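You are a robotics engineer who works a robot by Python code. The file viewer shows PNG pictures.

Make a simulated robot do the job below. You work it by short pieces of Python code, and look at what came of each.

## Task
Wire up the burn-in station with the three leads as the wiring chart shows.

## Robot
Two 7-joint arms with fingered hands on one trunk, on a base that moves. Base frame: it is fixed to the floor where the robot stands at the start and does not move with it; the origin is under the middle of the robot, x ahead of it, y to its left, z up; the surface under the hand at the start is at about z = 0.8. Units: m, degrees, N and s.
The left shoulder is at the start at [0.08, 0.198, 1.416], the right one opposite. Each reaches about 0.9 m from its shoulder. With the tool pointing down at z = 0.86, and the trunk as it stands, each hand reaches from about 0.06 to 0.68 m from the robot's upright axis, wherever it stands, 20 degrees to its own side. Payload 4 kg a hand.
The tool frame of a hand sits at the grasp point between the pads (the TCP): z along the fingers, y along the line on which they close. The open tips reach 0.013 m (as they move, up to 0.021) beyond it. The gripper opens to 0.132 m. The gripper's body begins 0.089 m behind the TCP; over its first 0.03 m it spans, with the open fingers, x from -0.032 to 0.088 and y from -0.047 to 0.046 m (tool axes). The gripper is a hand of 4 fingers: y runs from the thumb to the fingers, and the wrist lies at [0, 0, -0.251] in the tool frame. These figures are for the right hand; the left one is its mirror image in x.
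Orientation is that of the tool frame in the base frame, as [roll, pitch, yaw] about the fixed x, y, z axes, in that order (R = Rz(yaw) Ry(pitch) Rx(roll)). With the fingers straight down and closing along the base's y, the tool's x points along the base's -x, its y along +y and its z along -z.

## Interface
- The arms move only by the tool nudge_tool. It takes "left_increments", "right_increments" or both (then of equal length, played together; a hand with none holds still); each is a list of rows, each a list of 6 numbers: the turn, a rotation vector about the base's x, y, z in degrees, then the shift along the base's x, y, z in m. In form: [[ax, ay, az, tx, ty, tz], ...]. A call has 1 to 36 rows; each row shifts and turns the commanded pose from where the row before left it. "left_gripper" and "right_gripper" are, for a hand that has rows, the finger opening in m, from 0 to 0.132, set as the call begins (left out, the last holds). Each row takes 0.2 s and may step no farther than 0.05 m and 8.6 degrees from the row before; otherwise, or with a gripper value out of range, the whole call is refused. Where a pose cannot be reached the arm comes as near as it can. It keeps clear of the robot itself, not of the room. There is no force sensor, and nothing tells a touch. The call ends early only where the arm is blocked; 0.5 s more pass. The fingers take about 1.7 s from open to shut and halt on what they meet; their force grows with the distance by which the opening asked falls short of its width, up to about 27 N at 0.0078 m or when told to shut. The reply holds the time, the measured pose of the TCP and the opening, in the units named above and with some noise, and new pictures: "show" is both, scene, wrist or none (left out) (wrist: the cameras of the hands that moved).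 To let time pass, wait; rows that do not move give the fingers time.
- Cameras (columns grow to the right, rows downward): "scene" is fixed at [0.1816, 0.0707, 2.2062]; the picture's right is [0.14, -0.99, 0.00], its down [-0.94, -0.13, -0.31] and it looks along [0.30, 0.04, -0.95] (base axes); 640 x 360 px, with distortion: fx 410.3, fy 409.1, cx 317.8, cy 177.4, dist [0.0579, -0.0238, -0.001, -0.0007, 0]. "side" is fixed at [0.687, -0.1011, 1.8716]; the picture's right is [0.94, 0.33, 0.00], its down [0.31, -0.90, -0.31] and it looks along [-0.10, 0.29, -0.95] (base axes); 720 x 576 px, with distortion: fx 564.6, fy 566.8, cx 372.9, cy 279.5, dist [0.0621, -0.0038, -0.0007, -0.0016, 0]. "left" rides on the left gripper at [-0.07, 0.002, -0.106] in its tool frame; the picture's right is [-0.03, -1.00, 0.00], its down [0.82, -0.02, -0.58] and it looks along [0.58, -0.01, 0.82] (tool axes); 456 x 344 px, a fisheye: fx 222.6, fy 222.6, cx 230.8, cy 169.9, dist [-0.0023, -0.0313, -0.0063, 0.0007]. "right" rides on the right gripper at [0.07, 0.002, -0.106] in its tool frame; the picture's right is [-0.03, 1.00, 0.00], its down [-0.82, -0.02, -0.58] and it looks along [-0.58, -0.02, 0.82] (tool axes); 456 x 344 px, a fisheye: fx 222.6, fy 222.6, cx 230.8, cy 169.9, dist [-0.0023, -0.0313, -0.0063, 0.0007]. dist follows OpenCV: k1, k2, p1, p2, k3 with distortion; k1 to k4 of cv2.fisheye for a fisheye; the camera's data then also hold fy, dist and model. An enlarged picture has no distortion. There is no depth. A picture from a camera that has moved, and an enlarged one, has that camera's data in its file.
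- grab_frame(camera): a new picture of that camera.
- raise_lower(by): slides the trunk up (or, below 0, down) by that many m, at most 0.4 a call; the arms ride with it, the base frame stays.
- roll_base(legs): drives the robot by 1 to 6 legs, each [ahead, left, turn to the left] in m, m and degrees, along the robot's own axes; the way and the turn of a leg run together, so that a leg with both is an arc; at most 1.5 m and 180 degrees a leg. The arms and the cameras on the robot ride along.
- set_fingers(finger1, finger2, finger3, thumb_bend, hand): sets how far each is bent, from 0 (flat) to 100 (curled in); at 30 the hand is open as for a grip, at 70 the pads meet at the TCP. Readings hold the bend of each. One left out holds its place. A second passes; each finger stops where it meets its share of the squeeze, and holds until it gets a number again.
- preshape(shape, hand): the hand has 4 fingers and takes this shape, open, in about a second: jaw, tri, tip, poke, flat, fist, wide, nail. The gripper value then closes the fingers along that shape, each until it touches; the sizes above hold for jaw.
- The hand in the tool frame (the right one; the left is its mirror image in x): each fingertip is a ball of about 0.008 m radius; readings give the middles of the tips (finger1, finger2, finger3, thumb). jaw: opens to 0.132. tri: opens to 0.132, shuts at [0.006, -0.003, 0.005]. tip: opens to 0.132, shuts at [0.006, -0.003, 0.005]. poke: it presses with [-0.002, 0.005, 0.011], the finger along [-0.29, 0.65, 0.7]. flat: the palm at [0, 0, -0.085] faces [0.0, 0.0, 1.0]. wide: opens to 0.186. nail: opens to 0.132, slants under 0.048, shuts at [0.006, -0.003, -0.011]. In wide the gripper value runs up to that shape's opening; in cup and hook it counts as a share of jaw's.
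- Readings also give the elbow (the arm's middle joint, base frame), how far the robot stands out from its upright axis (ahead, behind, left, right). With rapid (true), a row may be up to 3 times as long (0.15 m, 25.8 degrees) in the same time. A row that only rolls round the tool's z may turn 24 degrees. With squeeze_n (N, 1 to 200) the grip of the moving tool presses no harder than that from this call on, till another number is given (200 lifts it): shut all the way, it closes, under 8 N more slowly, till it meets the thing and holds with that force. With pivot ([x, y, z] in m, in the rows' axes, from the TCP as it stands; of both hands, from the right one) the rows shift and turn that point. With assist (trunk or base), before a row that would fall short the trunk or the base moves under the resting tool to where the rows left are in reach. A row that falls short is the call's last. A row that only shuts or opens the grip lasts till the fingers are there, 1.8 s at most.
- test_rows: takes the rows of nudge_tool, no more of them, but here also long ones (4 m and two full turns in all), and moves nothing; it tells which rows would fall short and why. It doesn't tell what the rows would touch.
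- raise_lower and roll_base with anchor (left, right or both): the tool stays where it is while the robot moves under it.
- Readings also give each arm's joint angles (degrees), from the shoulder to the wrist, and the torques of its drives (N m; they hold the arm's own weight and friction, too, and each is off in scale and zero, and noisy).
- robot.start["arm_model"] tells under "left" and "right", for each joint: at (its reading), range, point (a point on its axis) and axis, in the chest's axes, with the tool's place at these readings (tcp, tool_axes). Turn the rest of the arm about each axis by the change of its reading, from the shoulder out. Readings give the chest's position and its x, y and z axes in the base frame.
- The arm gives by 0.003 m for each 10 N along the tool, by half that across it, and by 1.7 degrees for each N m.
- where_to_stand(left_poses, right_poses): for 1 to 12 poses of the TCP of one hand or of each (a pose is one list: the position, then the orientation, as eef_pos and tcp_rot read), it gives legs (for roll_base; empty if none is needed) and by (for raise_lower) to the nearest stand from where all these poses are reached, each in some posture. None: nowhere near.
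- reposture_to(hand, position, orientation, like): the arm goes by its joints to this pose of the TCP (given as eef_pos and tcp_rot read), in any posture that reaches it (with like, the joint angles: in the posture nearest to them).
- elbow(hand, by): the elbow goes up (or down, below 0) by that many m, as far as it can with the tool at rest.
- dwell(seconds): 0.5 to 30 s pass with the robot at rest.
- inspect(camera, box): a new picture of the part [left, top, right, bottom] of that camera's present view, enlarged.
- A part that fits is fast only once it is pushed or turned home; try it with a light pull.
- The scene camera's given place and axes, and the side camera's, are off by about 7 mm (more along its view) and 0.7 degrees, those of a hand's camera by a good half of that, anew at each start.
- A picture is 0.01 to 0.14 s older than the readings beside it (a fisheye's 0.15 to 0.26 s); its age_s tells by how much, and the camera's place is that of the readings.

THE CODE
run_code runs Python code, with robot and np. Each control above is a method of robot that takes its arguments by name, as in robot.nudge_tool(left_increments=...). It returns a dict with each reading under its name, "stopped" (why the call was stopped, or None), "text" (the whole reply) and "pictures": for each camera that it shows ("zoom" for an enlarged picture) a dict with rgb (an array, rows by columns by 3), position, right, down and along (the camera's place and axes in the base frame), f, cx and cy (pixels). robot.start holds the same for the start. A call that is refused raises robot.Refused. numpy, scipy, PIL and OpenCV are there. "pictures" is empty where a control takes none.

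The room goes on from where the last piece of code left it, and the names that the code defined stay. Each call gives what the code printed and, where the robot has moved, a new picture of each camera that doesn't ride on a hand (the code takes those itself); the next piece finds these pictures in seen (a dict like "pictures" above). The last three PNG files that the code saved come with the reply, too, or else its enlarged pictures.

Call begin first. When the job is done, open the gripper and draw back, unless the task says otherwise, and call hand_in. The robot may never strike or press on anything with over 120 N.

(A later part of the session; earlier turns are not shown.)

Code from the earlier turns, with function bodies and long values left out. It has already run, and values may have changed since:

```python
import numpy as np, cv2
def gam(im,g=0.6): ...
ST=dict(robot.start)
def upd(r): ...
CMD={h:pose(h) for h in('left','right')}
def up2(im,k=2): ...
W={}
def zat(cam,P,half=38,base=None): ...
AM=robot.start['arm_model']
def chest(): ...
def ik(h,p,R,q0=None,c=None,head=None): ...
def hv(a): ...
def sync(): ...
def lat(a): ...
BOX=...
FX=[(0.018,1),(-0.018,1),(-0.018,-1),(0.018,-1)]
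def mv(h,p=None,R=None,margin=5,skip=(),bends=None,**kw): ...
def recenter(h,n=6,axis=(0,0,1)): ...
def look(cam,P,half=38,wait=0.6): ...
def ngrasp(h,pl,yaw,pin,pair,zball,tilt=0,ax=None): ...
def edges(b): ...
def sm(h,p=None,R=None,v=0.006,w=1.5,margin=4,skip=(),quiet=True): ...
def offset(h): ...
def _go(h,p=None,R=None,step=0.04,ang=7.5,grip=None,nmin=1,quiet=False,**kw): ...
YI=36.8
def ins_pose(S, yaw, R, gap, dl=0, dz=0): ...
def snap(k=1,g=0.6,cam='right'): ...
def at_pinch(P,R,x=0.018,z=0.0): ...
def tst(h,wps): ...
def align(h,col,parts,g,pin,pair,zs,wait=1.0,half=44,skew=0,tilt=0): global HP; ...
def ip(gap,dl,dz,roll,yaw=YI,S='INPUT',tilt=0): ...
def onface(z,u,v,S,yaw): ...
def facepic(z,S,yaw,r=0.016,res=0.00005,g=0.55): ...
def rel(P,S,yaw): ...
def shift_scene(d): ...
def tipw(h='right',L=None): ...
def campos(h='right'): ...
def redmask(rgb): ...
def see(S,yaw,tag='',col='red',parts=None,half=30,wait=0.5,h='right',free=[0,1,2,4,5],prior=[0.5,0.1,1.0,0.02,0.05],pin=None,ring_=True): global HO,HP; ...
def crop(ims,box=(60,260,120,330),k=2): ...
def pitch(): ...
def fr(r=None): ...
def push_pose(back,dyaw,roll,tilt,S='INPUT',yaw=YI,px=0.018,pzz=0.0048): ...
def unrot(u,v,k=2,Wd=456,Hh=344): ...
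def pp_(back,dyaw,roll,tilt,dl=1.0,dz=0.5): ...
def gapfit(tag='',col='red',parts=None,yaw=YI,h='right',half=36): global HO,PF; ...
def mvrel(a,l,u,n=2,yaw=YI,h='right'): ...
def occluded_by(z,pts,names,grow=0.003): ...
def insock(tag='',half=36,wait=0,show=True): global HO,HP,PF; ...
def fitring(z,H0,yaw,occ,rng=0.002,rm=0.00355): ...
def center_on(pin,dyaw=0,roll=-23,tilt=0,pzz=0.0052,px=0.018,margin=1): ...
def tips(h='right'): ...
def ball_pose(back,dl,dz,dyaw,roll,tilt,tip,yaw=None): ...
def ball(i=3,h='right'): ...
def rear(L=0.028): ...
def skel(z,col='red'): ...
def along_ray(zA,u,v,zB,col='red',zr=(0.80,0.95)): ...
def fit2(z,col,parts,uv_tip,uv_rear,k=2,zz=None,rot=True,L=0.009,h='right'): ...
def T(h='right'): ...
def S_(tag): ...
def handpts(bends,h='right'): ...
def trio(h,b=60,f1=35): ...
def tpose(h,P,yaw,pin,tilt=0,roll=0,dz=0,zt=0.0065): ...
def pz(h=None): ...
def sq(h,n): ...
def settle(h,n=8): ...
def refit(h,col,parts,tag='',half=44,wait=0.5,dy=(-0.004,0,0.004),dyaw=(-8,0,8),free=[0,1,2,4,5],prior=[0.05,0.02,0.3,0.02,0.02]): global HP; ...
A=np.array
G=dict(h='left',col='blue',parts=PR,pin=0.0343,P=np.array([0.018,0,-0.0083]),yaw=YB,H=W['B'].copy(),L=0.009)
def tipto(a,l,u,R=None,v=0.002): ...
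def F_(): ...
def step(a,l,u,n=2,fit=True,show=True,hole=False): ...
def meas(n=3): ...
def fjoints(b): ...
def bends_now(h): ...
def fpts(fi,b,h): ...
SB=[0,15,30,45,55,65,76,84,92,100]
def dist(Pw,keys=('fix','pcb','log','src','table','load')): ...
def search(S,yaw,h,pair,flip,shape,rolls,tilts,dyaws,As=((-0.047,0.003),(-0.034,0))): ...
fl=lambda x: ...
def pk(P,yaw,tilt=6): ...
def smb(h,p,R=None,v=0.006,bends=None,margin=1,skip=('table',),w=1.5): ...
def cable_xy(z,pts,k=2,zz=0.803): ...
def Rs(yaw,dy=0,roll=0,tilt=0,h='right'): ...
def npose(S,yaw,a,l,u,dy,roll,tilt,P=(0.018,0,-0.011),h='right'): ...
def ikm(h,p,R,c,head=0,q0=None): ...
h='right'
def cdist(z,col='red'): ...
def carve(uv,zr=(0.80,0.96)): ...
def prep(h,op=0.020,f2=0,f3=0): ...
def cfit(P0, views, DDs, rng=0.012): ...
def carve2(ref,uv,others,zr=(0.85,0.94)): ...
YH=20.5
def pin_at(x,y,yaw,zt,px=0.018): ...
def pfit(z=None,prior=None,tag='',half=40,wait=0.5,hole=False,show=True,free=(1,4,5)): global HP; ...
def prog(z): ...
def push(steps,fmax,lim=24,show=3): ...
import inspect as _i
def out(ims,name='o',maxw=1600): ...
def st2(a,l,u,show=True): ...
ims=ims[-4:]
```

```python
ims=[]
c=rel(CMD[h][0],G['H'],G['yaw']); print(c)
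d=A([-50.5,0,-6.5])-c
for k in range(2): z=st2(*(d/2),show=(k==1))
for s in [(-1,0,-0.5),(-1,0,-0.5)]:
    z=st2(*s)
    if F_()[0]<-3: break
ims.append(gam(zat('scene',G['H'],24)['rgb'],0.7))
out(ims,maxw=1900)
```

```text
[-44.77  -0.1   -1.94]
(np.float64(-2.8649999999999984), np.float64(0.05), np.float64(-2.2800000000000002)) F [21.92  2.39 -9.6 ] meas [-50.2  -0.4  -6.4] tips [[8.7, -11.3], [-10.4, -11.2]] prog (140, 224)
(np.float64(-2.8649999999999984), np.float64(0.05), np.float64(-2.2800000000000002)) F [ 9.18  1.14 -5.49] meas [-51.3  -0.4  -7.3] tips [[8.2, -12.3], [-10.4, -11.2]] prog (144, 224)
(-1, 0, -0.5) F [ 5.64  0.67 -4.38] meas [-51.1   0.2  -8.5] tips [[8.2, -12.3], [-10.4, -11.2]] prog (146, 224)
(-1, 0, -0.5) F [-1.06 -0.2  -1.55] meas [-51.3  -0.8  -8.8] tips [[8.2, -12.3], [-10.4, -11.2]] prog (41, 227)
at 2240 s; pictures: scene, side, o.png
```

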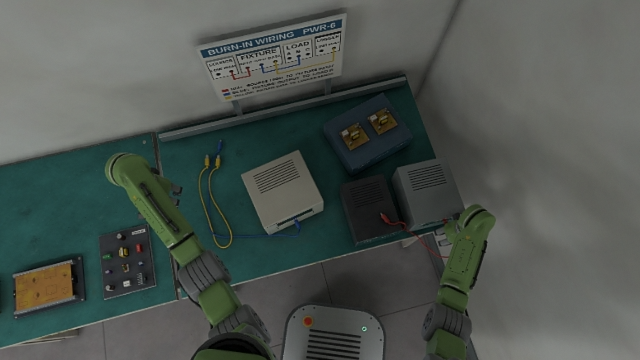

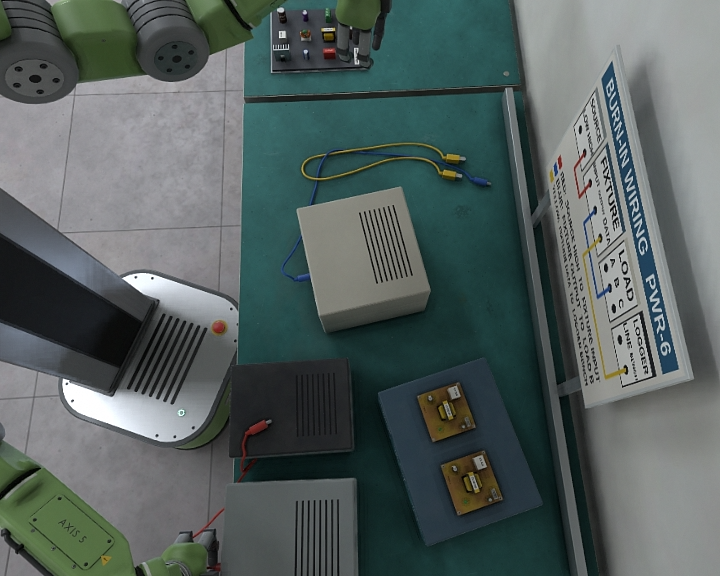

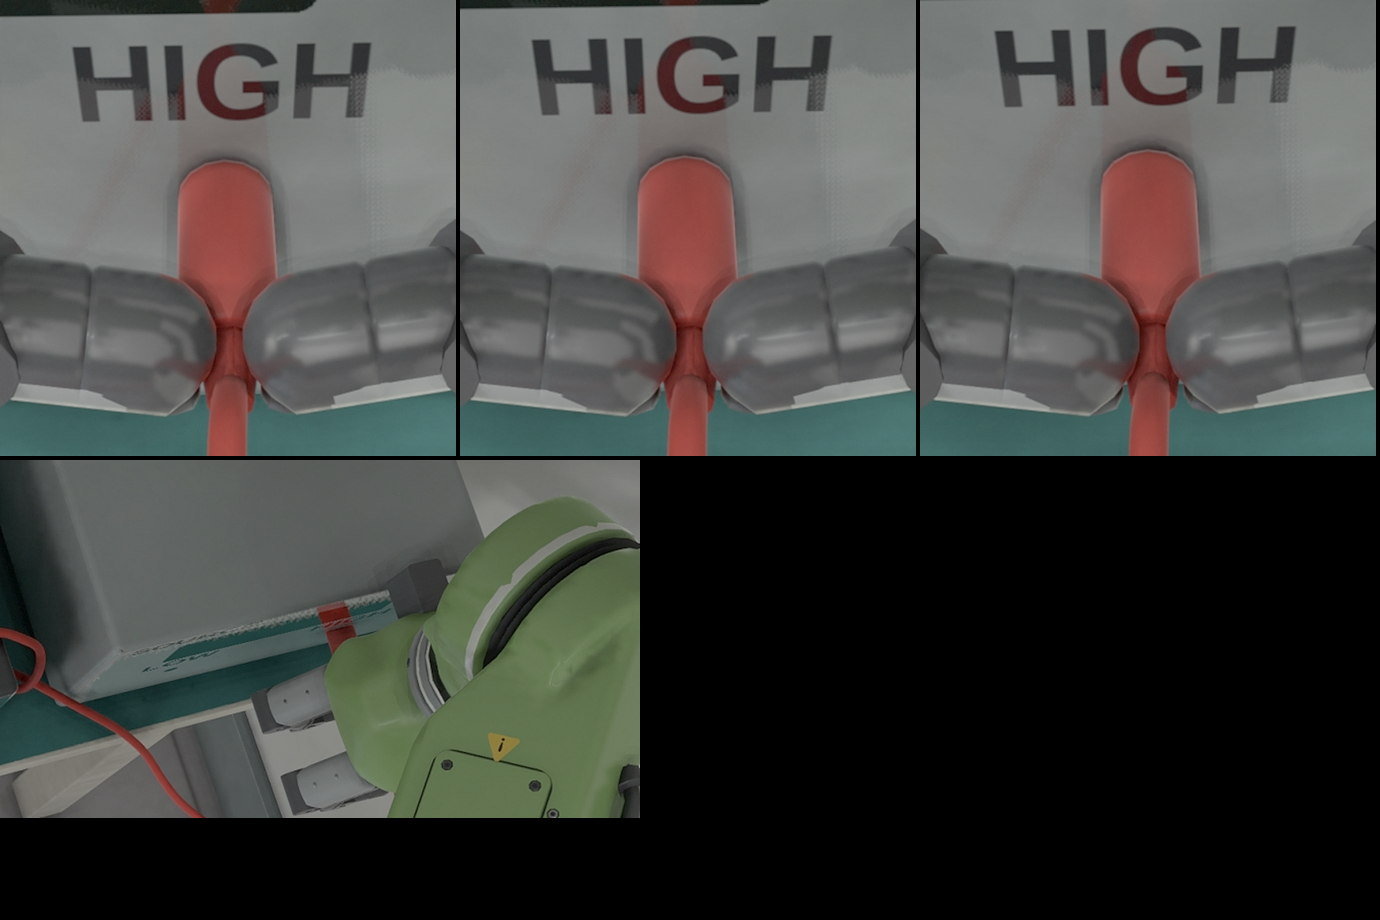

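```python
ims=[]
for s in [(0,0,1.5),(-1,0,0),(-1,0,0),(-1,0,0)]:
    z=st2(*s)
    if F_()[0]<-4.5: break
ims.append(gam(zat('scene',G['H'],24)['rgb'],0.7))
out(ims,maxw=1900)
```

```text
(0, 0, 1.5) F [ 2.01  1.86 -1.68] meas [-51.6  -0.4  -8.1] tips [[8.5, -11.2], [-10.4, -11.2]] prog (148, 225)
(-1, 0, 0) F [ 2.24  1.54 -1.74] meas [-51.1   0.2  -8.6] tips [[8.5, -11.2], [-10.4, -11.2]] prog (148, 225)
(-1, 0, 0) F [-1.99  1.01 -0.11] meas [-52.6   0.5  -9.7] tips [[8.5, -11.2], [-10.4, -11.2]] prog (42, 224)
(-1, 0, 0) F [-4.61  0.69  0.44] meas [-54.8   0.8  -8.2] tips [[8.5, -11.2], [-10.4, -11.2]] prog (42, 224)
at 2249 s; pictures: scene, side, o.png
```

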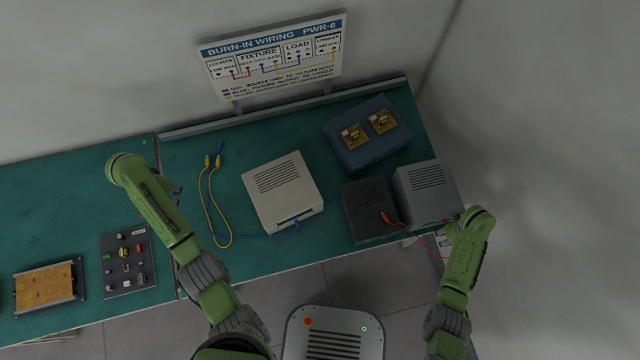

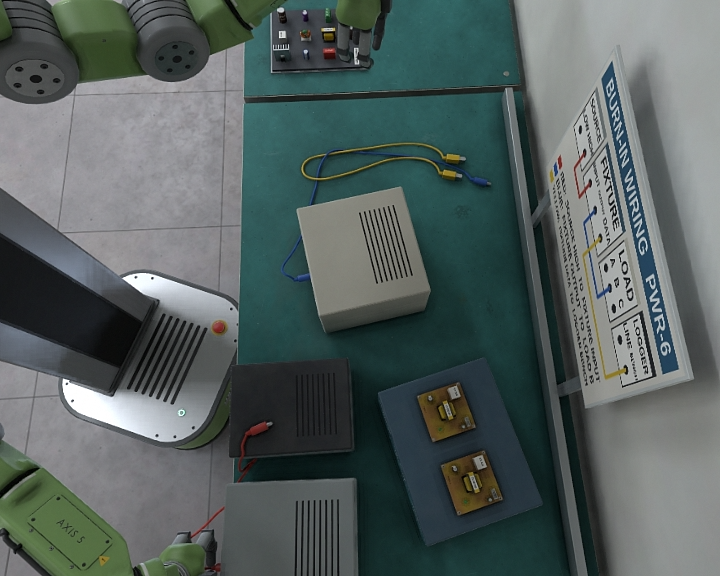

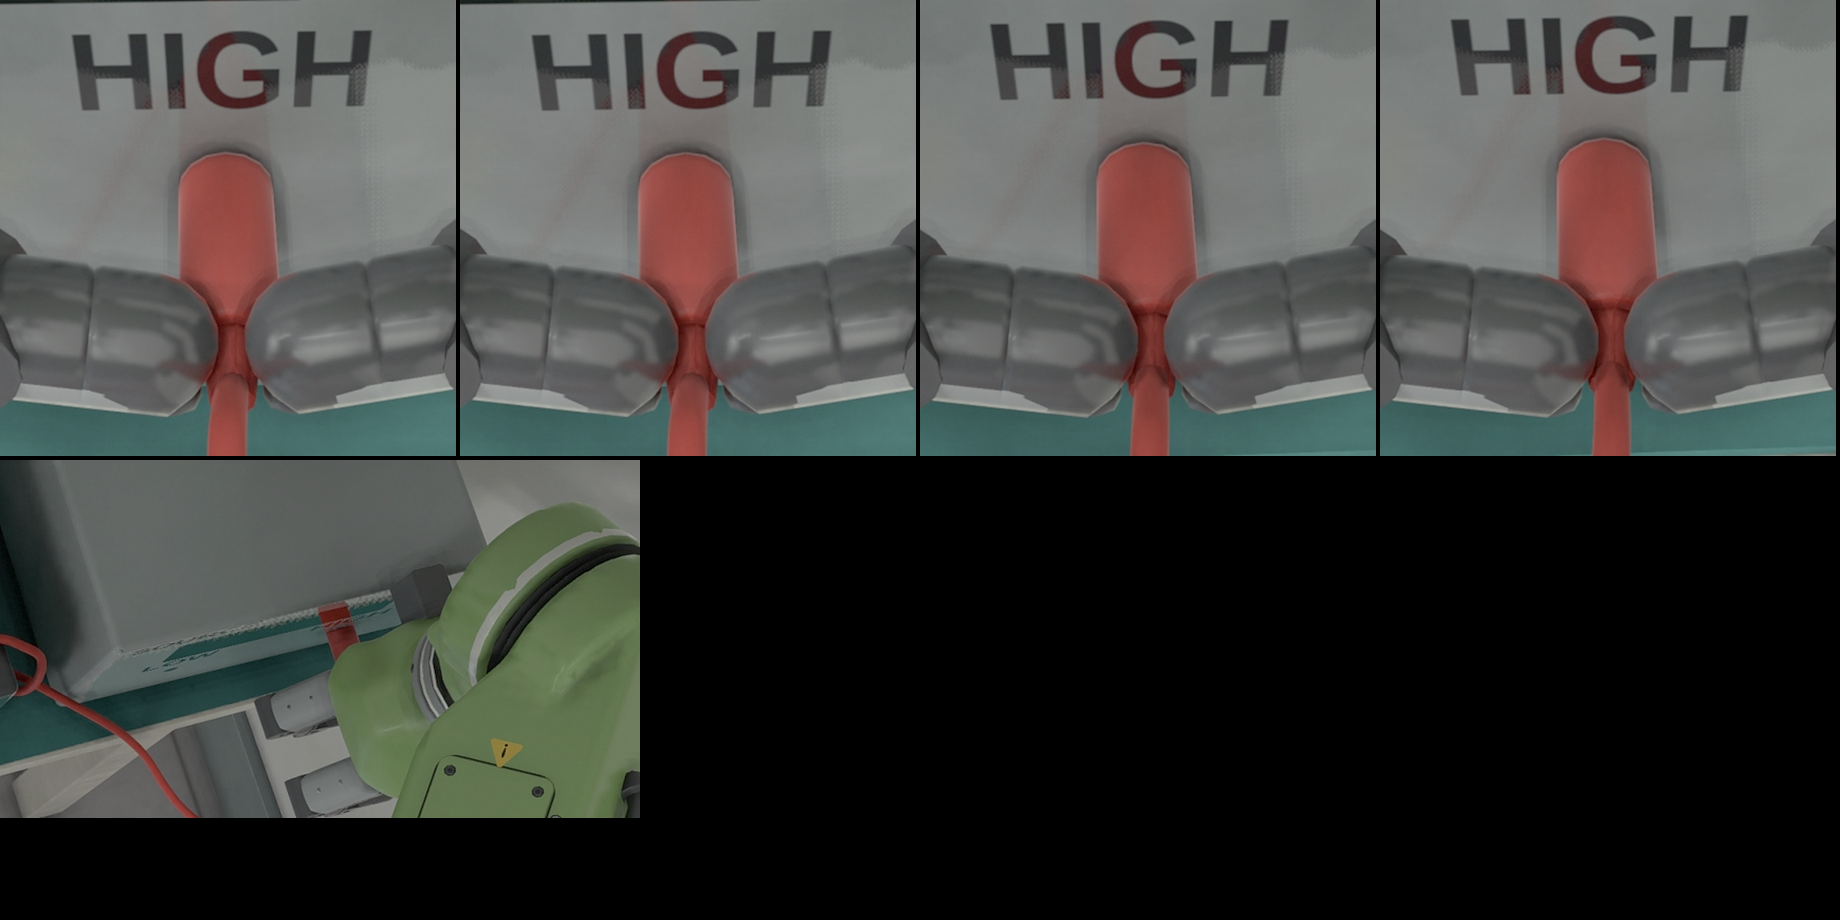

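```python
ims=[]
z=st2(1.5,0,0,show=False)
upd(robot.nudge_tool(right_increments=[[0]*6]*3,right_gripper=0.022)); print(T(h))
upd(robot.dwell(seconds=0.5)); ims.append(snap(1))
sm(h,CMD[h][0]+A([0,0,0.035])-hv(YH)*0.006,v=0.005,margin=0)
ims.append(snap(1))
z=look(h,G['H']-hv(YH)*0.01,38,0.5); ims.append(gam(z['rgb'],0.6)[::-1,::-1])
out(ims,maxw=1900)
```

```text
(1.5, 0, 0) F [ 5.17  1.66 -2.88] meas [-52.1   0.1  -8.5] tips [[8.5, -11.2], [-10.4, -11.2]] prog (40, 227)
[[19.1, 19.1, -11.1], [-17.9, 19.2, -10.8], [-17.9, -18.9, -11.7], [19.0, -19.1, -10.1]]
at 2259 s; pictures: scene, side, o.png
```

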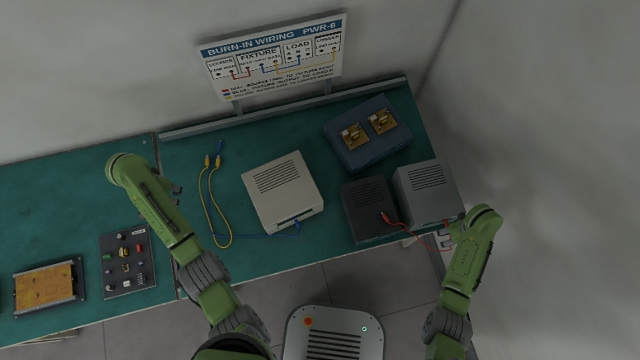

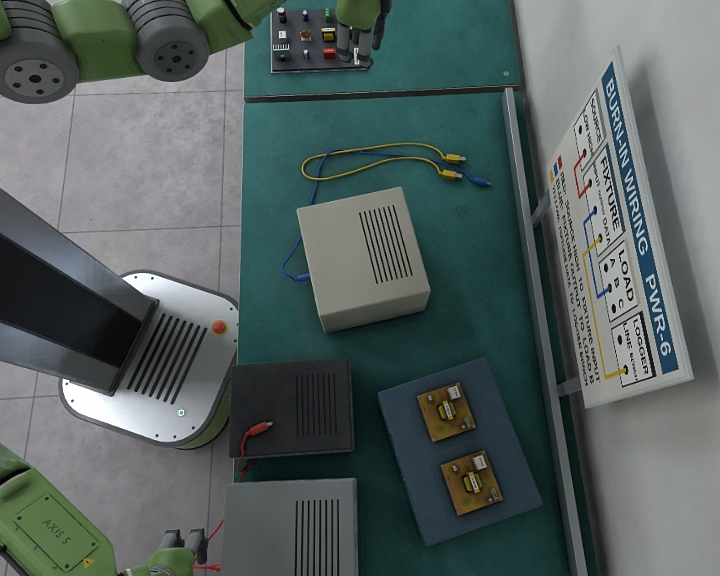

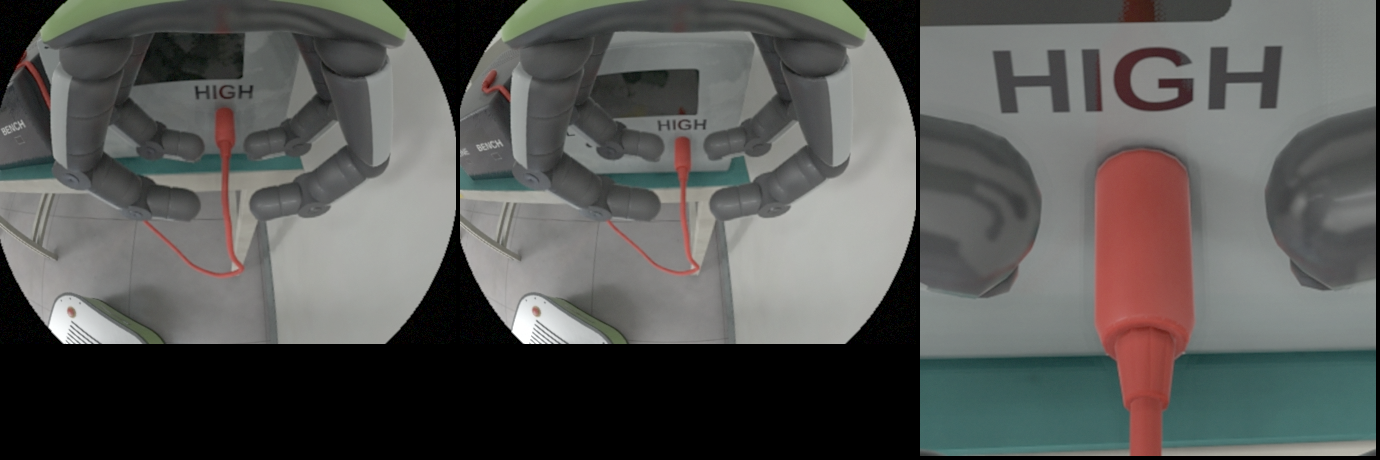

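```python
sm(h,CMD[h][0]+A([0,0,0.10])-hv(YH)*0.01,v=0.02,margin=2)
for k,b in BOX.items(): print(k,b)
print({k:np.round(v,4) for k,v in W.items()})
print(SB,FX)
```

```text
fix (array([ 0.7974, -0.0195,  0.8455]), array([[ 0.8007,  0.599 ,  0.    ],
       [ 0.599 , -0.8007,  0.    ],
       [ 0.    ,  0.    ,  1.    ]]), array([0.095 , 0.125 , 0.0415]))
pcb (array([ 0.7992, -0.0219,  0.867 ]), array([[ 0.8007,  0.599 ,  0.    ],
       [ 0.599 , -0.8007,  0.    ],
       [ 0.    ,  0.    ,  1.    ]]), array([0.045, 0.095, 0.063]))
log (array([ 0.5157, -0.0472,  0.8565]), array([[ 0.9259,  0.3778,  0.    ],
       [ 0.3778, -0.9259,  0.    ],
       [ 0.    ,  0.    ,  1.    ]]), array([0.1   , 0.0745, 0.0525]))
src (array([ 0.5932, -0.2323,  0.8675]), array([[ 0.9367,  0.3502,  0.    ],
       [ 0.3502, -0.9367,  0.    ],
       [ 0.    ,  0.    ,  1.    ]]), array([0.0995, 0.085 , 0.0635]))
load (array([0.5426, 0.2502, 0.8675]), array([[ 0.8453,  0.5344,  0.    ],
       [ 0.5344, -0.8453,  0.    ],
       [ 0.    ,  0.    ,  1.    ]]), array([0.1   , 0.106 , 0.0635]))
table (array([0.511 , 0.6908, 0.7802]), array([[ 0.9397,  0.342 ,  0.    ],
       [ 0.342 , -0.9397,  0.    ],
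       [ 0.    ,  0.    ,  1.    ]]), array([0.35  , 1.    , 0.0202]))
rail (array([0.8868, 0.2955, 0.826 ]), array([[ 0.9397,  0.342 ,  0.    ],
       [ 0.342 , -0.9397,  0.    ],
       [ 0.    ,  0.    ,  1.    ]]), array([0.025, 0.5  , 0.022]))
chart (array([0.9113, 0.5704, 1.202 ]), array([[ 0.9397,  0.342 ,  0.    ],
       [ 0.342 , -0.9397,  0.    ],
       [ 0.    ,  0.    ,  1.    ]]), array([0.1  , 1.25 , 0.398]))
wallR (array([ 0.5465, -0.5342,  1.2   ]), array([[ 0.9438,  0.3305,  0.    ],
       [ 0.3305, -0.9438,  0.    ],
       [ 0.    ,  0.    ,  1.    ]]), array([1.5 , 0.05, 1.2 ]))
{'INPUT': array([ 0.6741, -0.0132,  0.8466]), 'OUTPUT': array([ 0.7214, -0.0766,  0.8455]), 'DATA': array([ 0.7687, -0.14  ,  0.8455]), 'LOW': array([ 0.4862, -0.2305,  0.8461]), 'BENCH': array([ 0.4383, -0.116 ,  0.8455]), 'LINE': array([ 0.4111, -0.0521,  0.8487]), 'A': array([0.4237, 0.2519, 0.8452]), 'B': array([0.4588, 0.1957, 0.8444]), 'C': array([0.4926, 0.1418, 0.8457]), 'fixTFL': array([0.6487, 0.0245, 0.8854]), 'fixTFR': array([ 0.7939, -0.1727,  0.8863]), 'fixTBL': array([0.8012, 0.1377, 0.8912]), 'logTBR': array([ 0.6384, -0.0762,  0.9083]), 'logTFR': array([ 0.4548, -0.1514,  0.9067]), 'logTFL': array([ 0.3999, -0.0147,  0.9083]), 'logBFR': array([ 0.4538, -0.1525,  0.8086]), 'srcTBL': array([ 0.6555, -0.1195,  0.9302]), 'srcBFL': array([ 0.4703, -0.1873,  0.8046]), 'tabFR': array([ 0.5241, -0.3687,  0.7983]), 'red1tip': array([0.4442, 0.0361, 0.811 ]), 'red2tip': array([0.4082, 0.0229, 0.8132]), 'HIGH': array([ 0.514 , -0.305 ,  0.8455])}
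[0, 15, 30, 45, 55, 65, 76, 84, 92, 100] [(0.018, 1), (-0.018, 1), (-0.018, -1), (0.018, -1)]
at 2261 s; pictures: scene, side
```

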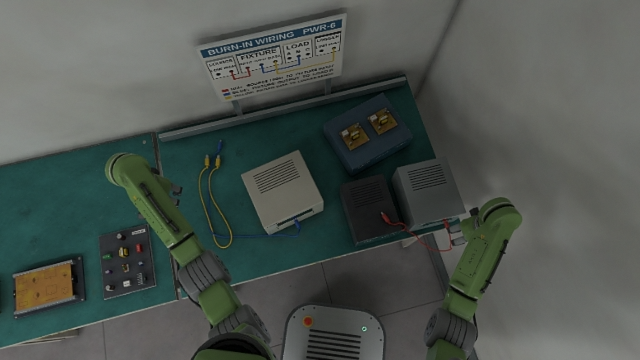

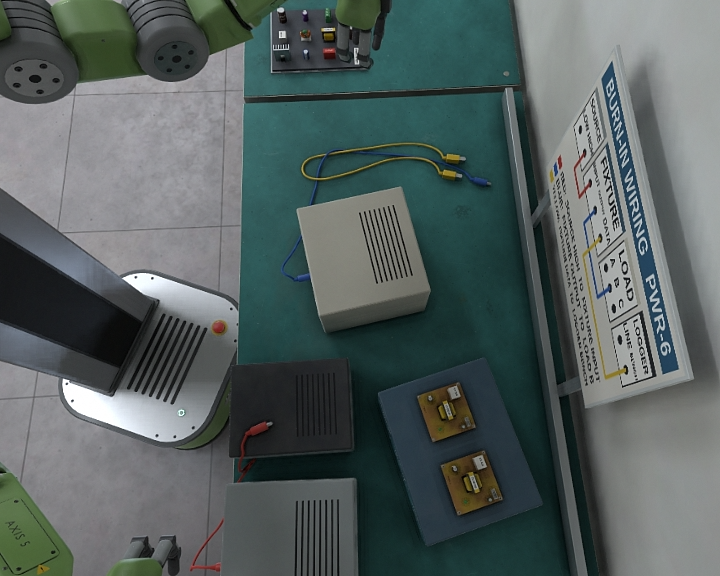

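```python
import time
HI=A([0.6757,-0.0154,0.8446])
t_=time.time()
for nm,S in [('INPUT',HI),('OUTPUT',W['OUTPUT']),('DATA',W['DATA'])]:
    for pair in ('near','far'):
        o=search(S,YI,'right',pair,False,'jaw',[-20,-10,0,10,20],[-25,-20,-15,-10,-5,0,5,10],[-15,-8,0,8],As=((-0.044,0.001),(-0.033,0)))
        print(nm,pair); 
        for q in o[:3]: print('   ',q)
        for q in [q for q in o if abs(q[1])<=8 and abs(q[2])<=10 and abs(q[3])<=10][:3]: print('   mild',q)
print(time.time()-t_)
for b in (0,15,30,45,55,68.5,76,84,92,100): print(b,np.round(np.array(fjoints(b))*1000,1).tolist())
print(np.round(np.array(fjoints(('n',0.010)))*1000,1).tolist())
```

```text
INPUT near
    (np.float64(8.4), -15, 10, 0, 0, 0, np.float64(8.4), np.float64(15.0), np.float64(8.4))
    (np.float64(8.4), -15, -10, -5, 0, 0, np.float64(8.4), np.float64(18.9), np.float64(9.5))
    (np.float64(7.6), -15, 0, 0, 0, 0, np.float64(7.6), np.float64(25.4), np.float64(12.0))
   mild (np.float64(0.7), -8, 10, 5, 0, 0, np.float64(0.7), np.float64(12.2), np.float64(3.9))
   mild (np.float64(0.6), -8, 0, 0, 0, 0, np.float64(2.7), np.float64(26.7), np.float64(0.6))
   mild (np.float64(0.5), -8, -10, 0, 0, 0, np.float64(0.5), np.float64(19.6), np.float64(3.0))
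INPUT far
    (np.float64(-4.7), -8, 20, -25, 100, 45, np.float64(-0.2), np.float64(-1.8), np.float64(-4.7))
    (np.float64(-5.3), -15, 20, -25, 100, 45, np.float64(-2.0), np.float64(-1.6), np.float64(-5.3))
    (np.float64(-6.7), -8, 10, -25, 100, 0, np.float64(-0.7), np.float64(0.8), np.float64(-6.7))
   mild (np.float64(-19.7), -8, 10, -10, 100, 0, np.float64(8.2), np.float64(12.6), np.float64(-19.7))
   mild (np.float64(-20.9), 0, 10, -10, 100, 0, np.float64(4.9), np.float64(9.9), np.float64(-20.9))
   mild (np.float64(-21.7), 8, 10, -10, 100, 0, np.float64(1.2), np.float64(9.3), np.float64(-21.7))
OUTPUT near
    (np.float64(2.4), -8, 20, 5, 0, 0, np.float64(20.3), np.float64(2.8), np.float64(2.4))
    (np.float64(1.4), 8, -20, 5, 0, 0, np.float64(1.4), np.float64(8.7), np.float64(2.4))
    (np.float64(0.1), -15, 20, 10, 0, 0, np.float64(15.6), np.float64(0.1), np.float64(3.1))
   mild (np.float64(-4.8), 8, 0, 10, 0, 100, np.float64(5.5), np.float64(1.9), np.float64(-4.8))
   mild (np.float64(-4.8), -8, 0, 10, 100, 0, np.float64(12.2), np.float64(1.9), np.float64(-4.8))
   mild (np.float64(-5.1), 8, 10, 10, 0, 100, np.float64(6.8), np.float64(-3.6), np.float64(-5.1))
OUTPUT far
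    (np.float64(6.5), 0, 20, -15, 55, 0, np.float64(6.7), np.float64(18.2), np.float64(6.5))
    (np.float64(5.9), -8, 20, -20, 55, 0, np.float64(5.9), np.float64(8.6), np.float64(7.3))
    (np.float64(5.8), -8, 20, -15, 55, 0, np.float64(9.4), np.float64(18.4), np.float64(5.8))
   mild (np.float64(4.3), 8, 10, -10, 55, 0, np.float64(8.8), np.float64(14.7), np.float64(4.3))
   mild (np.float64(3.3), -8, 10, -10, 65, 0, np.float64(11.5), np.float64(12.8), np.float64(3.3))
   mild (np.float64(2.0), 0, 10, -5, 55, 0, np.float64(18.6), np.float64(7.6), np.float64(2.0))
DATA near
    (np.float64(5.9), 8, 20, 0, 0, 0, np.float64(18.3), np.float64(5.9), np.float64(8.0))
    (np.float64(5.1), 8, 20, -5, 0, 0, np.float64(14.3), np.float64(16.1), np.float64(5.1))
    (np.float64(4.7), 8, 10, 5, 0, 0, np.float64(21.3), np.float64(4.7), np.float64(5.2))
   mild (np.float64(4.7), 8, 10, 5, 0, 0, np.float64(21.3), np.float64(4.7), np.float64(5.2))
   mild (np.float64(4.7), 8, 0, 5, 0, 0, np.float64(21.4), np.float64(9.1), np.float64(4.7))
   mild (np.float64(4.1), 8, -10, 5, 0, 0, np.float64(20.3), np.float64(7.1), np.float64(4.1))
DATA far
    (np.float64(14.7), 0, 20, -10, 100, 0, np.float64(14.7), np.float64(19.3), np.float64(16.0))
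    (np.float64(14.5), -8, 20, -5, 100, 0, np.float64(16.0), np.float64(15.4), np.float64(14.5))
    (np.float64(13.2), 0, 10, -10, 100, 0, np.float64(14.0), np.float64(25.5), np.float64(13.2))
   mild (np.float64(13.2), 0, 10, -10, 100, 0, np.float64(14.0), np.float64(25.5), np.float64(13.2))
   mild (np.float64(11.8), -8, 10, -5, 100, 0, np.float64(15.2), np.float64(20.2), np.float64(11.8))
   mild (np.float64(11.6), -8, 10, -10, 100, 0, np.float64(11.6), np.float64(26.6), np.float64(16.3))
2.7399203777313232
0 [[31.0, -88.0], [70.0, -61.0], [94.0, -35.0], [103.0, -12.0]]
15 [[31.0, -88.0], [67.0, -55.0], [84.0, -26.0], [90.0, -2.0]]
30 [[31.0, -88.0], [60.0, -49.0], [72.0, -18.0], [74.0, 5.0]]
45 [[31.0, -88.0], [52.5, -45.1], [54.0, -14.6], [48.7, 5.0]]
55 [[31.0, -88.0], [47.5, -42.6], [42.0, -12.3], [31.9, 5.0]]
68.5 [[31.0, -88.0], [40.4, -40.4], [25.8, -10.4], [10.1, 5.0]]
76 [[31.0, -88.0], [36.0, -41.0], [16.0, -14.0], [-2.2, -2.1]]
84 [[31.0, -88.0], [33.0, -41.0], [9.0, -18.0], [-13.0, -14.5]]
92 [[31.0, -88.0], [30.0, -41.0], [1.0, -24.0], [-20.0, -29.0]]
100 [[31.0, -88.0], [28.0, -41.0], [-4.0, -31.0], [-22.6, -43.9]]
[[31.0, -88.0], [51.1, -45.9], [30.8, -19.0], [10.0, -11.0]]
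at 2261 s; pictures: none, as the robot has not moved
```

```python
print(ST['chest position'] if 'chest position' in ST else [k for k in ST])
print(CMD[h][0],ST['right_joint angles'])
ZL=0.9105
p1=A([0.47,-0.09,ZL+0.0065])
mv(h,CMD[h][0]+A([0,0,0.03]),quiet=True)
p,R=ngrasp(h,p1.copy(),45,0.0325,'near',ZL+0.0082)
print(p,tst(h,[(p+[0,0,0.07],R),(p,R)]))
mv(h,p+[0,0,0.07],R)
ims=[snap(2)]
ims.append(gam(zat('side',p1,40)['rgb'],0.7))
out(ims,maxw=1900)
```

```text
[-0.0139, 0.0014, 1.4304]
[ 0.4494 -0.3323  0.9752] [19.4, -12.3, 55.8, 63.7, 128.5, 136.5, -1.5]
[ 0.4597 -0.1003  0.9077] every row is in reach
right at [ 0.4594 -0.0985  0.9747] err mm [-0.3  1.8 -3. ] q [-14.0, -12.1, 54.5, 65.1, 128.1, 137.2, 6.7] t 2263.7
at 2264 s; pictures: scene, side, o.png
```

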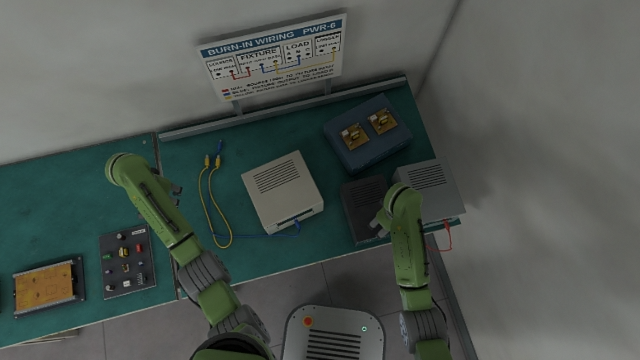

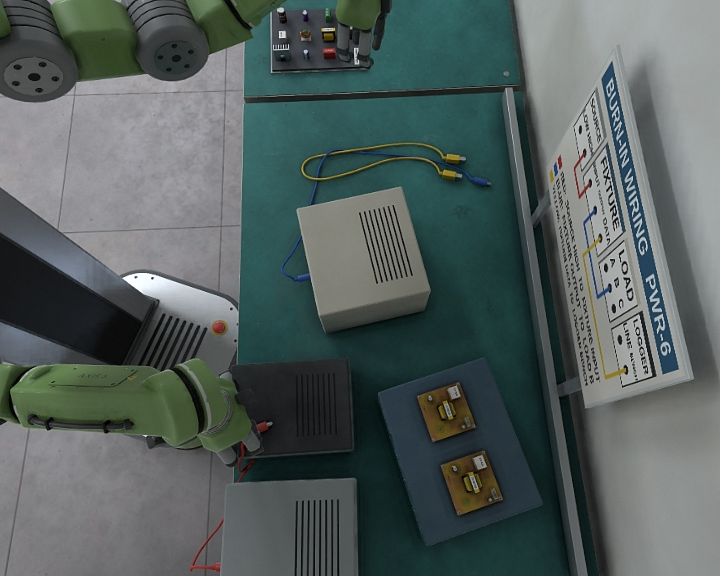

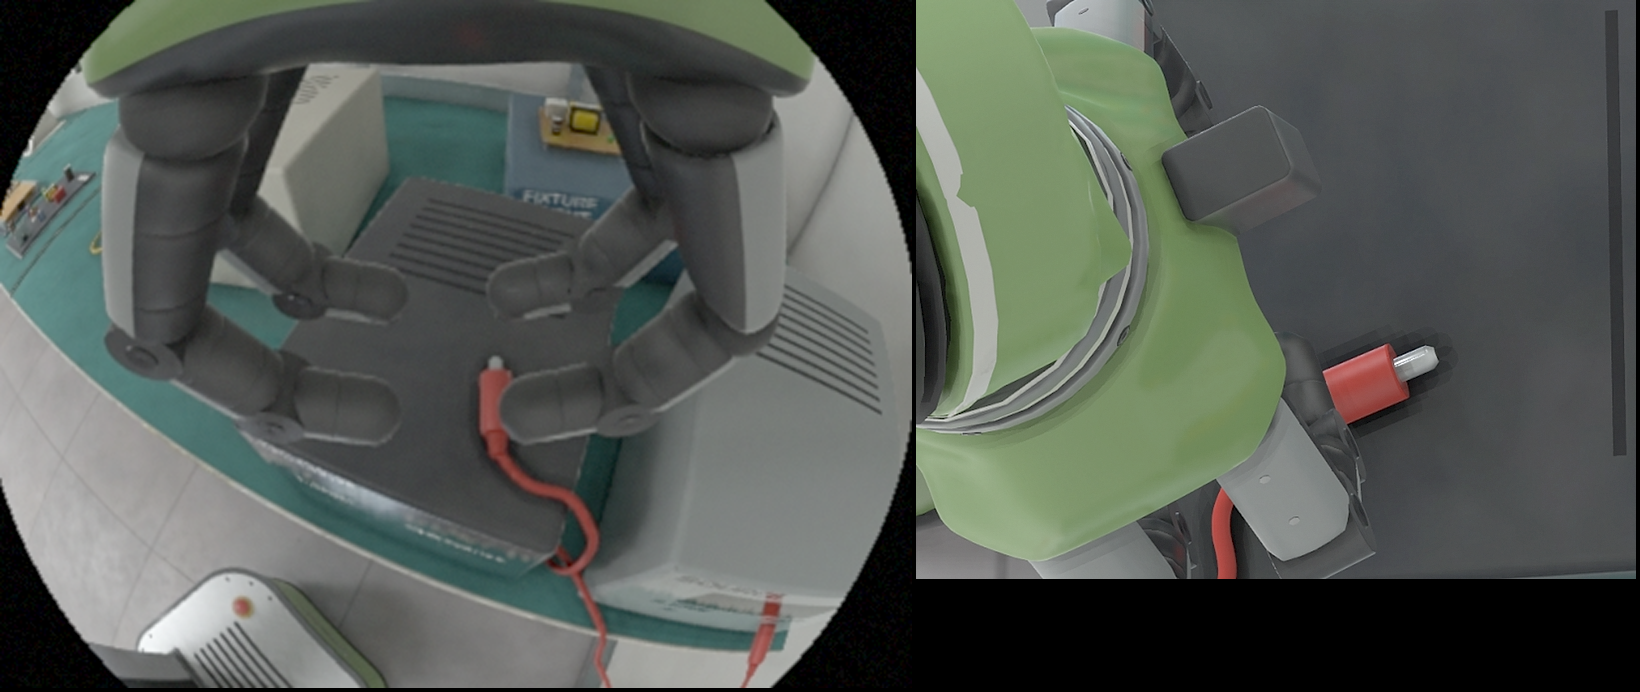

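```python
PJ=A([0.018,0,0.005])
for c in [(0.075,0,1.30),(0.075,0,1.35),(0.06,0,1.33),(0.10,0,1.36),(0.075,0.05,1.33)]:
    print(c)
    print('  pick',ik(h,p,R,c=c),ik(h,p+[0,0,0.06],R,c=c))
    for dy,ro,ti in [(-15,0,0),(-10,0,0),(-10,10,0),(-10,-20,-10)]:
        q,S=npose(HI,YI,-34,0,0,dy,ro,ti,PJ); print('  ',dy,ro,ti,ik(h,q,S,c=c),ik(h,q+[0,0,0.08],S,c=c))
    q,S=npose(HI,YI,-10,0,48,0,0,0,PJ); print('   top',ik(h,q,S,c=c))
print(AM[h]['range'])
```

```text
(0.075, 0, 1.3)
  pick (array([-18., -39.,  79.,  74., 116., 153.,  -1.]), np.float64(0.0), np.float64(0.0)) (array([-18., -44.,  92.,  71., 108., 161.,  -9.]), np.float64(9.4), np.float64(1.6))
   -15 0 0 (array([-18.,  26.,  29.,  44., 137., 124.,  43.]), np.float64(0.0), np.float64(0.0)) (array([-18.,  26.,  39.,  45., 125., 142.,  31.]), np.float64(0.0), np.float64(0.0))
   -10 0 0 (array([-19.,  26.,  30.,  44., 137., 124.,  39.]), np.float64(0.0), np.float64(0.0)) (array([-19.,  26.,  40.,  44., 125., 141.,  27.]), np.float64(0.0), np.float64(0.0))
   -10 10 0 (array([-14.,  32.,  26.,  39., 145., 125.,  35.]), np.float64(0.0), np.float64(0.0)) (array([-14.,  31.,  36.,  41., 133., 144.,  24.]), np.float64(0.0), np.float64(0.0))
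   -10 -20 -10 (array([-28.,  35.,  22.,  36., 117., 124.,  47.]), np.float64(0.0), np.float64(0.0)) (array([-28.,  33.,  35.,  36., 105., 141.,  32.]), np.float64(0.0), np.float64(0.0))
   top (array([-20.,  33.,  30.,  40., 133., 129.,  26.]), np.float64(0.0), np.float64(0.0))
(0.075, 0, 1.35)
  pick (array([-18., -33.,  64.,  80., 123., 144.,   6.]), np.float64(0.0), np.float64(0.0)) (array([-18., -40.,  83.,  72., 115., 154.,  -2.]), np.float64(0.0), np.float64(0.0))
   -15 0 0 (array([-18.,  29.,  23.,  40., 143., 112.,  50.]), np.float64(0.0), np.float64(0.0)) (array([-18.,  26.,  33.,  45., 132., 131.,  39.]), np.float64(0.0), np.float64(0.0))
   -10 0 0 (array([-19.,  29.,  23.,  40., 143., 112.,  45.]), np.float64(0.0), np.float64(0.0)) (array([-19.,  26.,  33.,  45., 133., 131.,  34.]), np.float64(0.0), np.float64(0.0))
   -10 10 0 (array([-14.,  35.,  18.,  35., 152., 113.,  40.]), np.float64(0.0), np.float64(0.0)) (array([-14.,  31.,  29.,  41., 141., 132.,  31.]), np.float64(0.0), np.float64(0.0))
   -10 -20 -10 (array([-28.,  40.,  12.,  32., 124., 112.,  57.]), np.float64(0.0), np.float64(0.0)) (array([-28.,  34.,  27.,  37., 112., 131.,  41.]), np.float64(0.0), np.float64(0.0))
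   top (array([-20.,  34.,  24.,  38., 140., 118.,  33.]), np.float64(0.0), np.float64(0.0))
(0.06, 0, 1.33)
  pick (array([-17., -32.,  69.,  75., 120., 148.,   2.]), np.float64(0.0), np.float64(0.0)) (array([-17., -39.,  89.,  65., 114., 155.,  -4.]), np.float64(0.0), np.float64(0.0))
   -15 0 0 (array([-18.,  33.,  22.,  39., 142., 114.,  48.]), np.float64(0.0), np.float64(0.0)) (array([-18.,  31.,  32.,  43., 132., 132.,  38.]), np.float64(0.0), np.float64(0.0))
   -10 0 0 (array([-18.,  33.,  22.,  39., 142., 114.,  44.]), np.float64(0.0), np.float64(0.0)) (array([-18.,  30.,  32.,  42., 132., 132.,  33.]), np.float64(0.0), np.float64(0.0))
   -10 10 0 (array([-14.,  39.,  17.,  33., 152., 114.,  40.]), np.float64(0.0), np.float64(0.0)) (array([-14.,  36.,  28.,  38., 140., 133.,  30.]), np.float64(0.0), np.float64(0.0))
   -10 -20 -10 (array([-27.,  45.,  10.,  30., 124., 112.,  55.]), np.float64(0.0), np.float64(0.0)) (array([-27.,  38.,  25.,  35., 112., 132.,  40.]), np.float64(0.0), np.float64(0.0))
   top (array([-19.,  39.,  22.,  36., 139., 119.,  32.]), np.float64(0.0), np.float64(0.0))
(0.1, 0, 1.36)
  pick (array([-19., -37.,  61.,  86., 124., 143.,   8.]), np.float64(0.0), np.float64(0.0)) (array([-19., -45.,  80.,  80., 116., 153.,  -0.]), np.float64(0.0), np.float64(0.0))
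   -15 0 0 (array([-19.,  21.,  27.,  45., 142., 114.,  50.]), np.float64(0.0), np.float64(0.0)) (array([-19.,  19.,  37.,  49., 131., 133.,  38.]), np.float64(0.0), np.float64(0.0))
   -10 0 0 (array([-19.,  21.,  27.,  45., 142., 114.,  45.]), np.float64(0.0), np.float64(0.0)) (array([-19.,  19.,  37.,  49., 131., 133.,  34.]), np.float64(0.0), np.float64(0.0))
   -10 10 0 (array([-15.,  26.,  24.,  40., 151., 116.,  40.]), np.float64(0.0), np.float64(0.0)) (array([-15.,  23.,  34.,  45., 139., 135.,  30.]), np.float64(0.0), np.float64(0.0))
   -10 -20 -10 (array([-29.,  32.,  18.,  37., 122., 115.,  55.]), np.float64(0.0), np.float64(0.0)) (array([-29.,  26.,  32.,  41., 110., 134.,  40.]), np.float64(0.0), np.float64(0.0))
   top (array([-21.,  26.,  29.,  43., 138., 121.,  32.]), np.float64(0.0), np.float64(0.0))
(0.075, 0.05, 1.33)
  pick (array([ -9., -39.,  71.,  80., 121., 147.,  -5.]), np.float64(0.0), np.float64(0.0)) (array([ -9., -47.,  92.,  71., 114., 154., -12.]), np.float64(0.0), np.float64(0.0))
   -15 0 0 (array([-13.,  23.,  29.,  45., 139., 120.,  41.]), np.float64(0.0), np.float64(0.0)) (array([-13.,  21.,  39.,  47., 128., 138.,  29.]), np.float64(0.0), np.float64(0.0))
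   -10 0 0 (array([-13.,  23.,  30.,  45., 139., 119.,  36.]), np.float64(0.0), np.float64(0.0)) (array([-13.,  21.,  40.,  46., 128., 137.,  25.]), np.float64(0.0), np.float64(0.0))
   -10 10 0 (array([ -9.,  29.,  25.,  39., 147., 121.,  32.]), np.float64(0.0), np.float64(0.0)) (array([ -9.,  27.,  36.,  42., 135., 140.,  21.]), np.float64(0.0), np.float64(0.0))
   -10 -20 -10 (array([-23.,  29.,  24.,  39., 119., 119.,  46.]), np.float64(0.0), np.float64(0.0)) (array([-23.,  25.,  36.,  41., 108., 137.,  31.]), np.float64(0.0), np.float64(0.0))
   top (array([-15.,  28.,  31.,  42., 136., 126.,  23.]), np.float64(0.0), np.float64(0.0))
[[-107.0, 107.0], [-66.0, 124.0], [-26.0, 95.0], [2.0, 147.0], [-164.0, 164.0], [-164.0, 164.0], [-172.0, 172.0]]
at 2264 s; pictures: none, as the robot has not moved
```

```python
print(ST['left_eef_pos'])
r=upd(robot.roll_base(legs=[[0.08,0,0]],anchor='right')); print(r['stopped'],chest()[0])
r=upd(robot.raise_lower(by=1.34-chest()[0][2],anchor='right')); print(r['stopped'],chest()[0],ST['left_eef_pos'],ST['right_joint angles'])
sync(); 
mv(h,p+lat(45)*(-0.02)+[0,0,0.045],R); recenter(h,4)
z=look(h,p1+lat(45)*(-0.02)-hv(45)*0.012,44,0.5)
ims=[up2(gam(z['rgb'],0.6),2)[::-1,::-1]]; out(ims)
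```

```text
[0.4391, 0.561, 1.0454]
None [0.0659 0.0015 1.4332]
None [0.065  0.0019 1.3923] [0.5192, 0.5616, 0.9887] [-17.2, -32.4, 67.7, 78.9, 116.7, 151.8, -1.3]
right at [ 0.4451 -0.0863  0.952 ] err mm [-0.5 -0.2 -0.7] q [-20.0, -31.9, 60.6, 83.9, 120.2, 147.6, 4.9] t 2270.9 
recenter [ 0.9 -1.3 -0.7] [-0.    0.11  0.25] sd [0.3 0.6 0.4]
at 2274 s; pictures: scene, side, o.png
```

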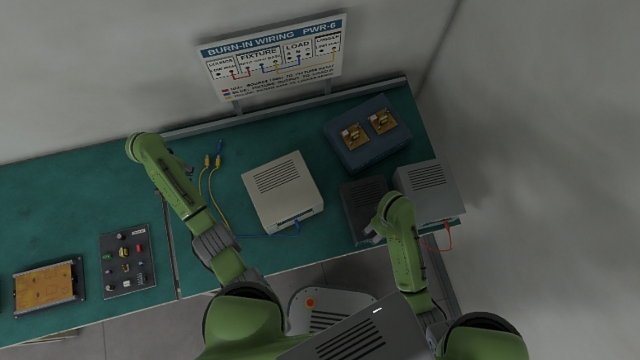

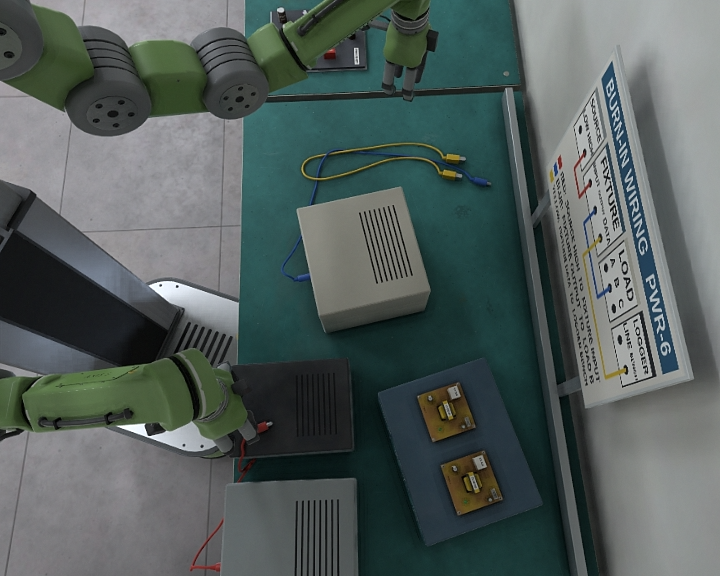

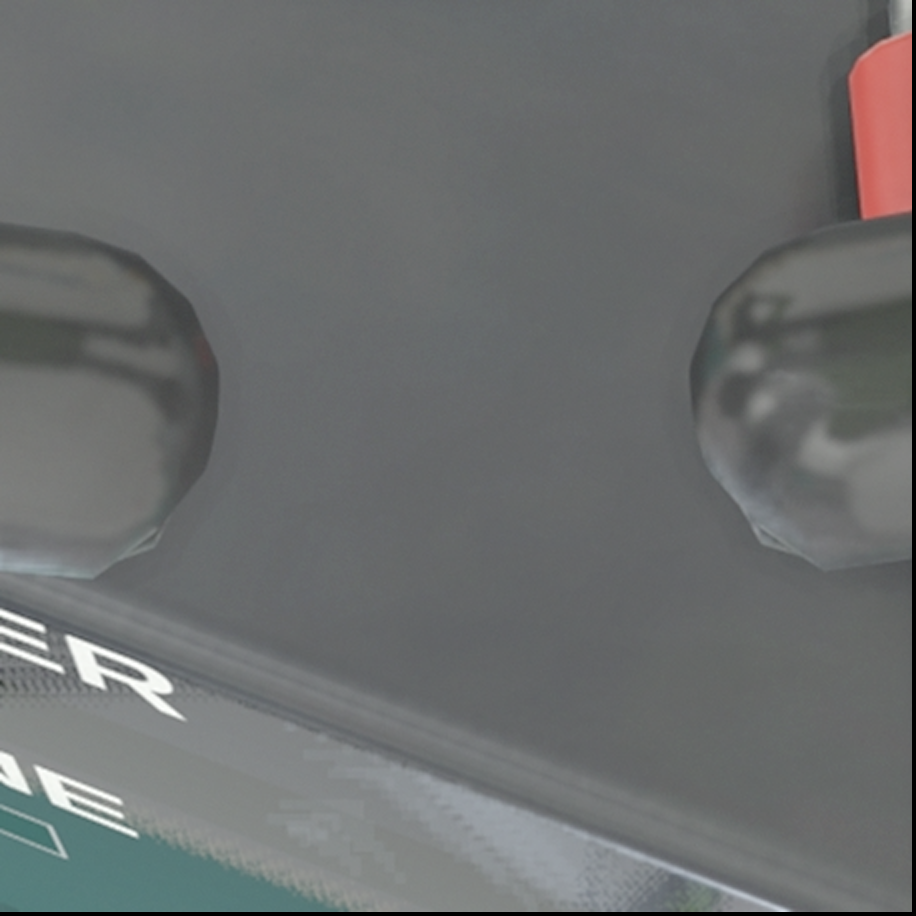

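```python
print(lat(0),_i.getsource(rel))
mv(h,p+lat(45)*(0.015)+hv(45)*0.005+[0,0,0.04],R); 
z=look(h,p1+lat(45)*(0.015)-hv(45)*0.005,44,0.5)
ims=[up2(gam(z['rgb'],0.6),2)[::-1,::-1]]; out(ims)
```

```text
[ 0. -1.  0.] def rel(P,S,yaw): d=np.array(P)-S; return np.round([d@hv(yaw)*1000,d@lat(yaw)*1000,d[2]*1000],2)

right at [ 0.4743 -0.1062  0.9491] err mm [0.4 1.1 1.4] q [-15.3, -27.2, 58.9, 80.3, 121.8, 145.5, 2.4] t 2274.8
at 2275 s; pictures: scene, side, o.png
```

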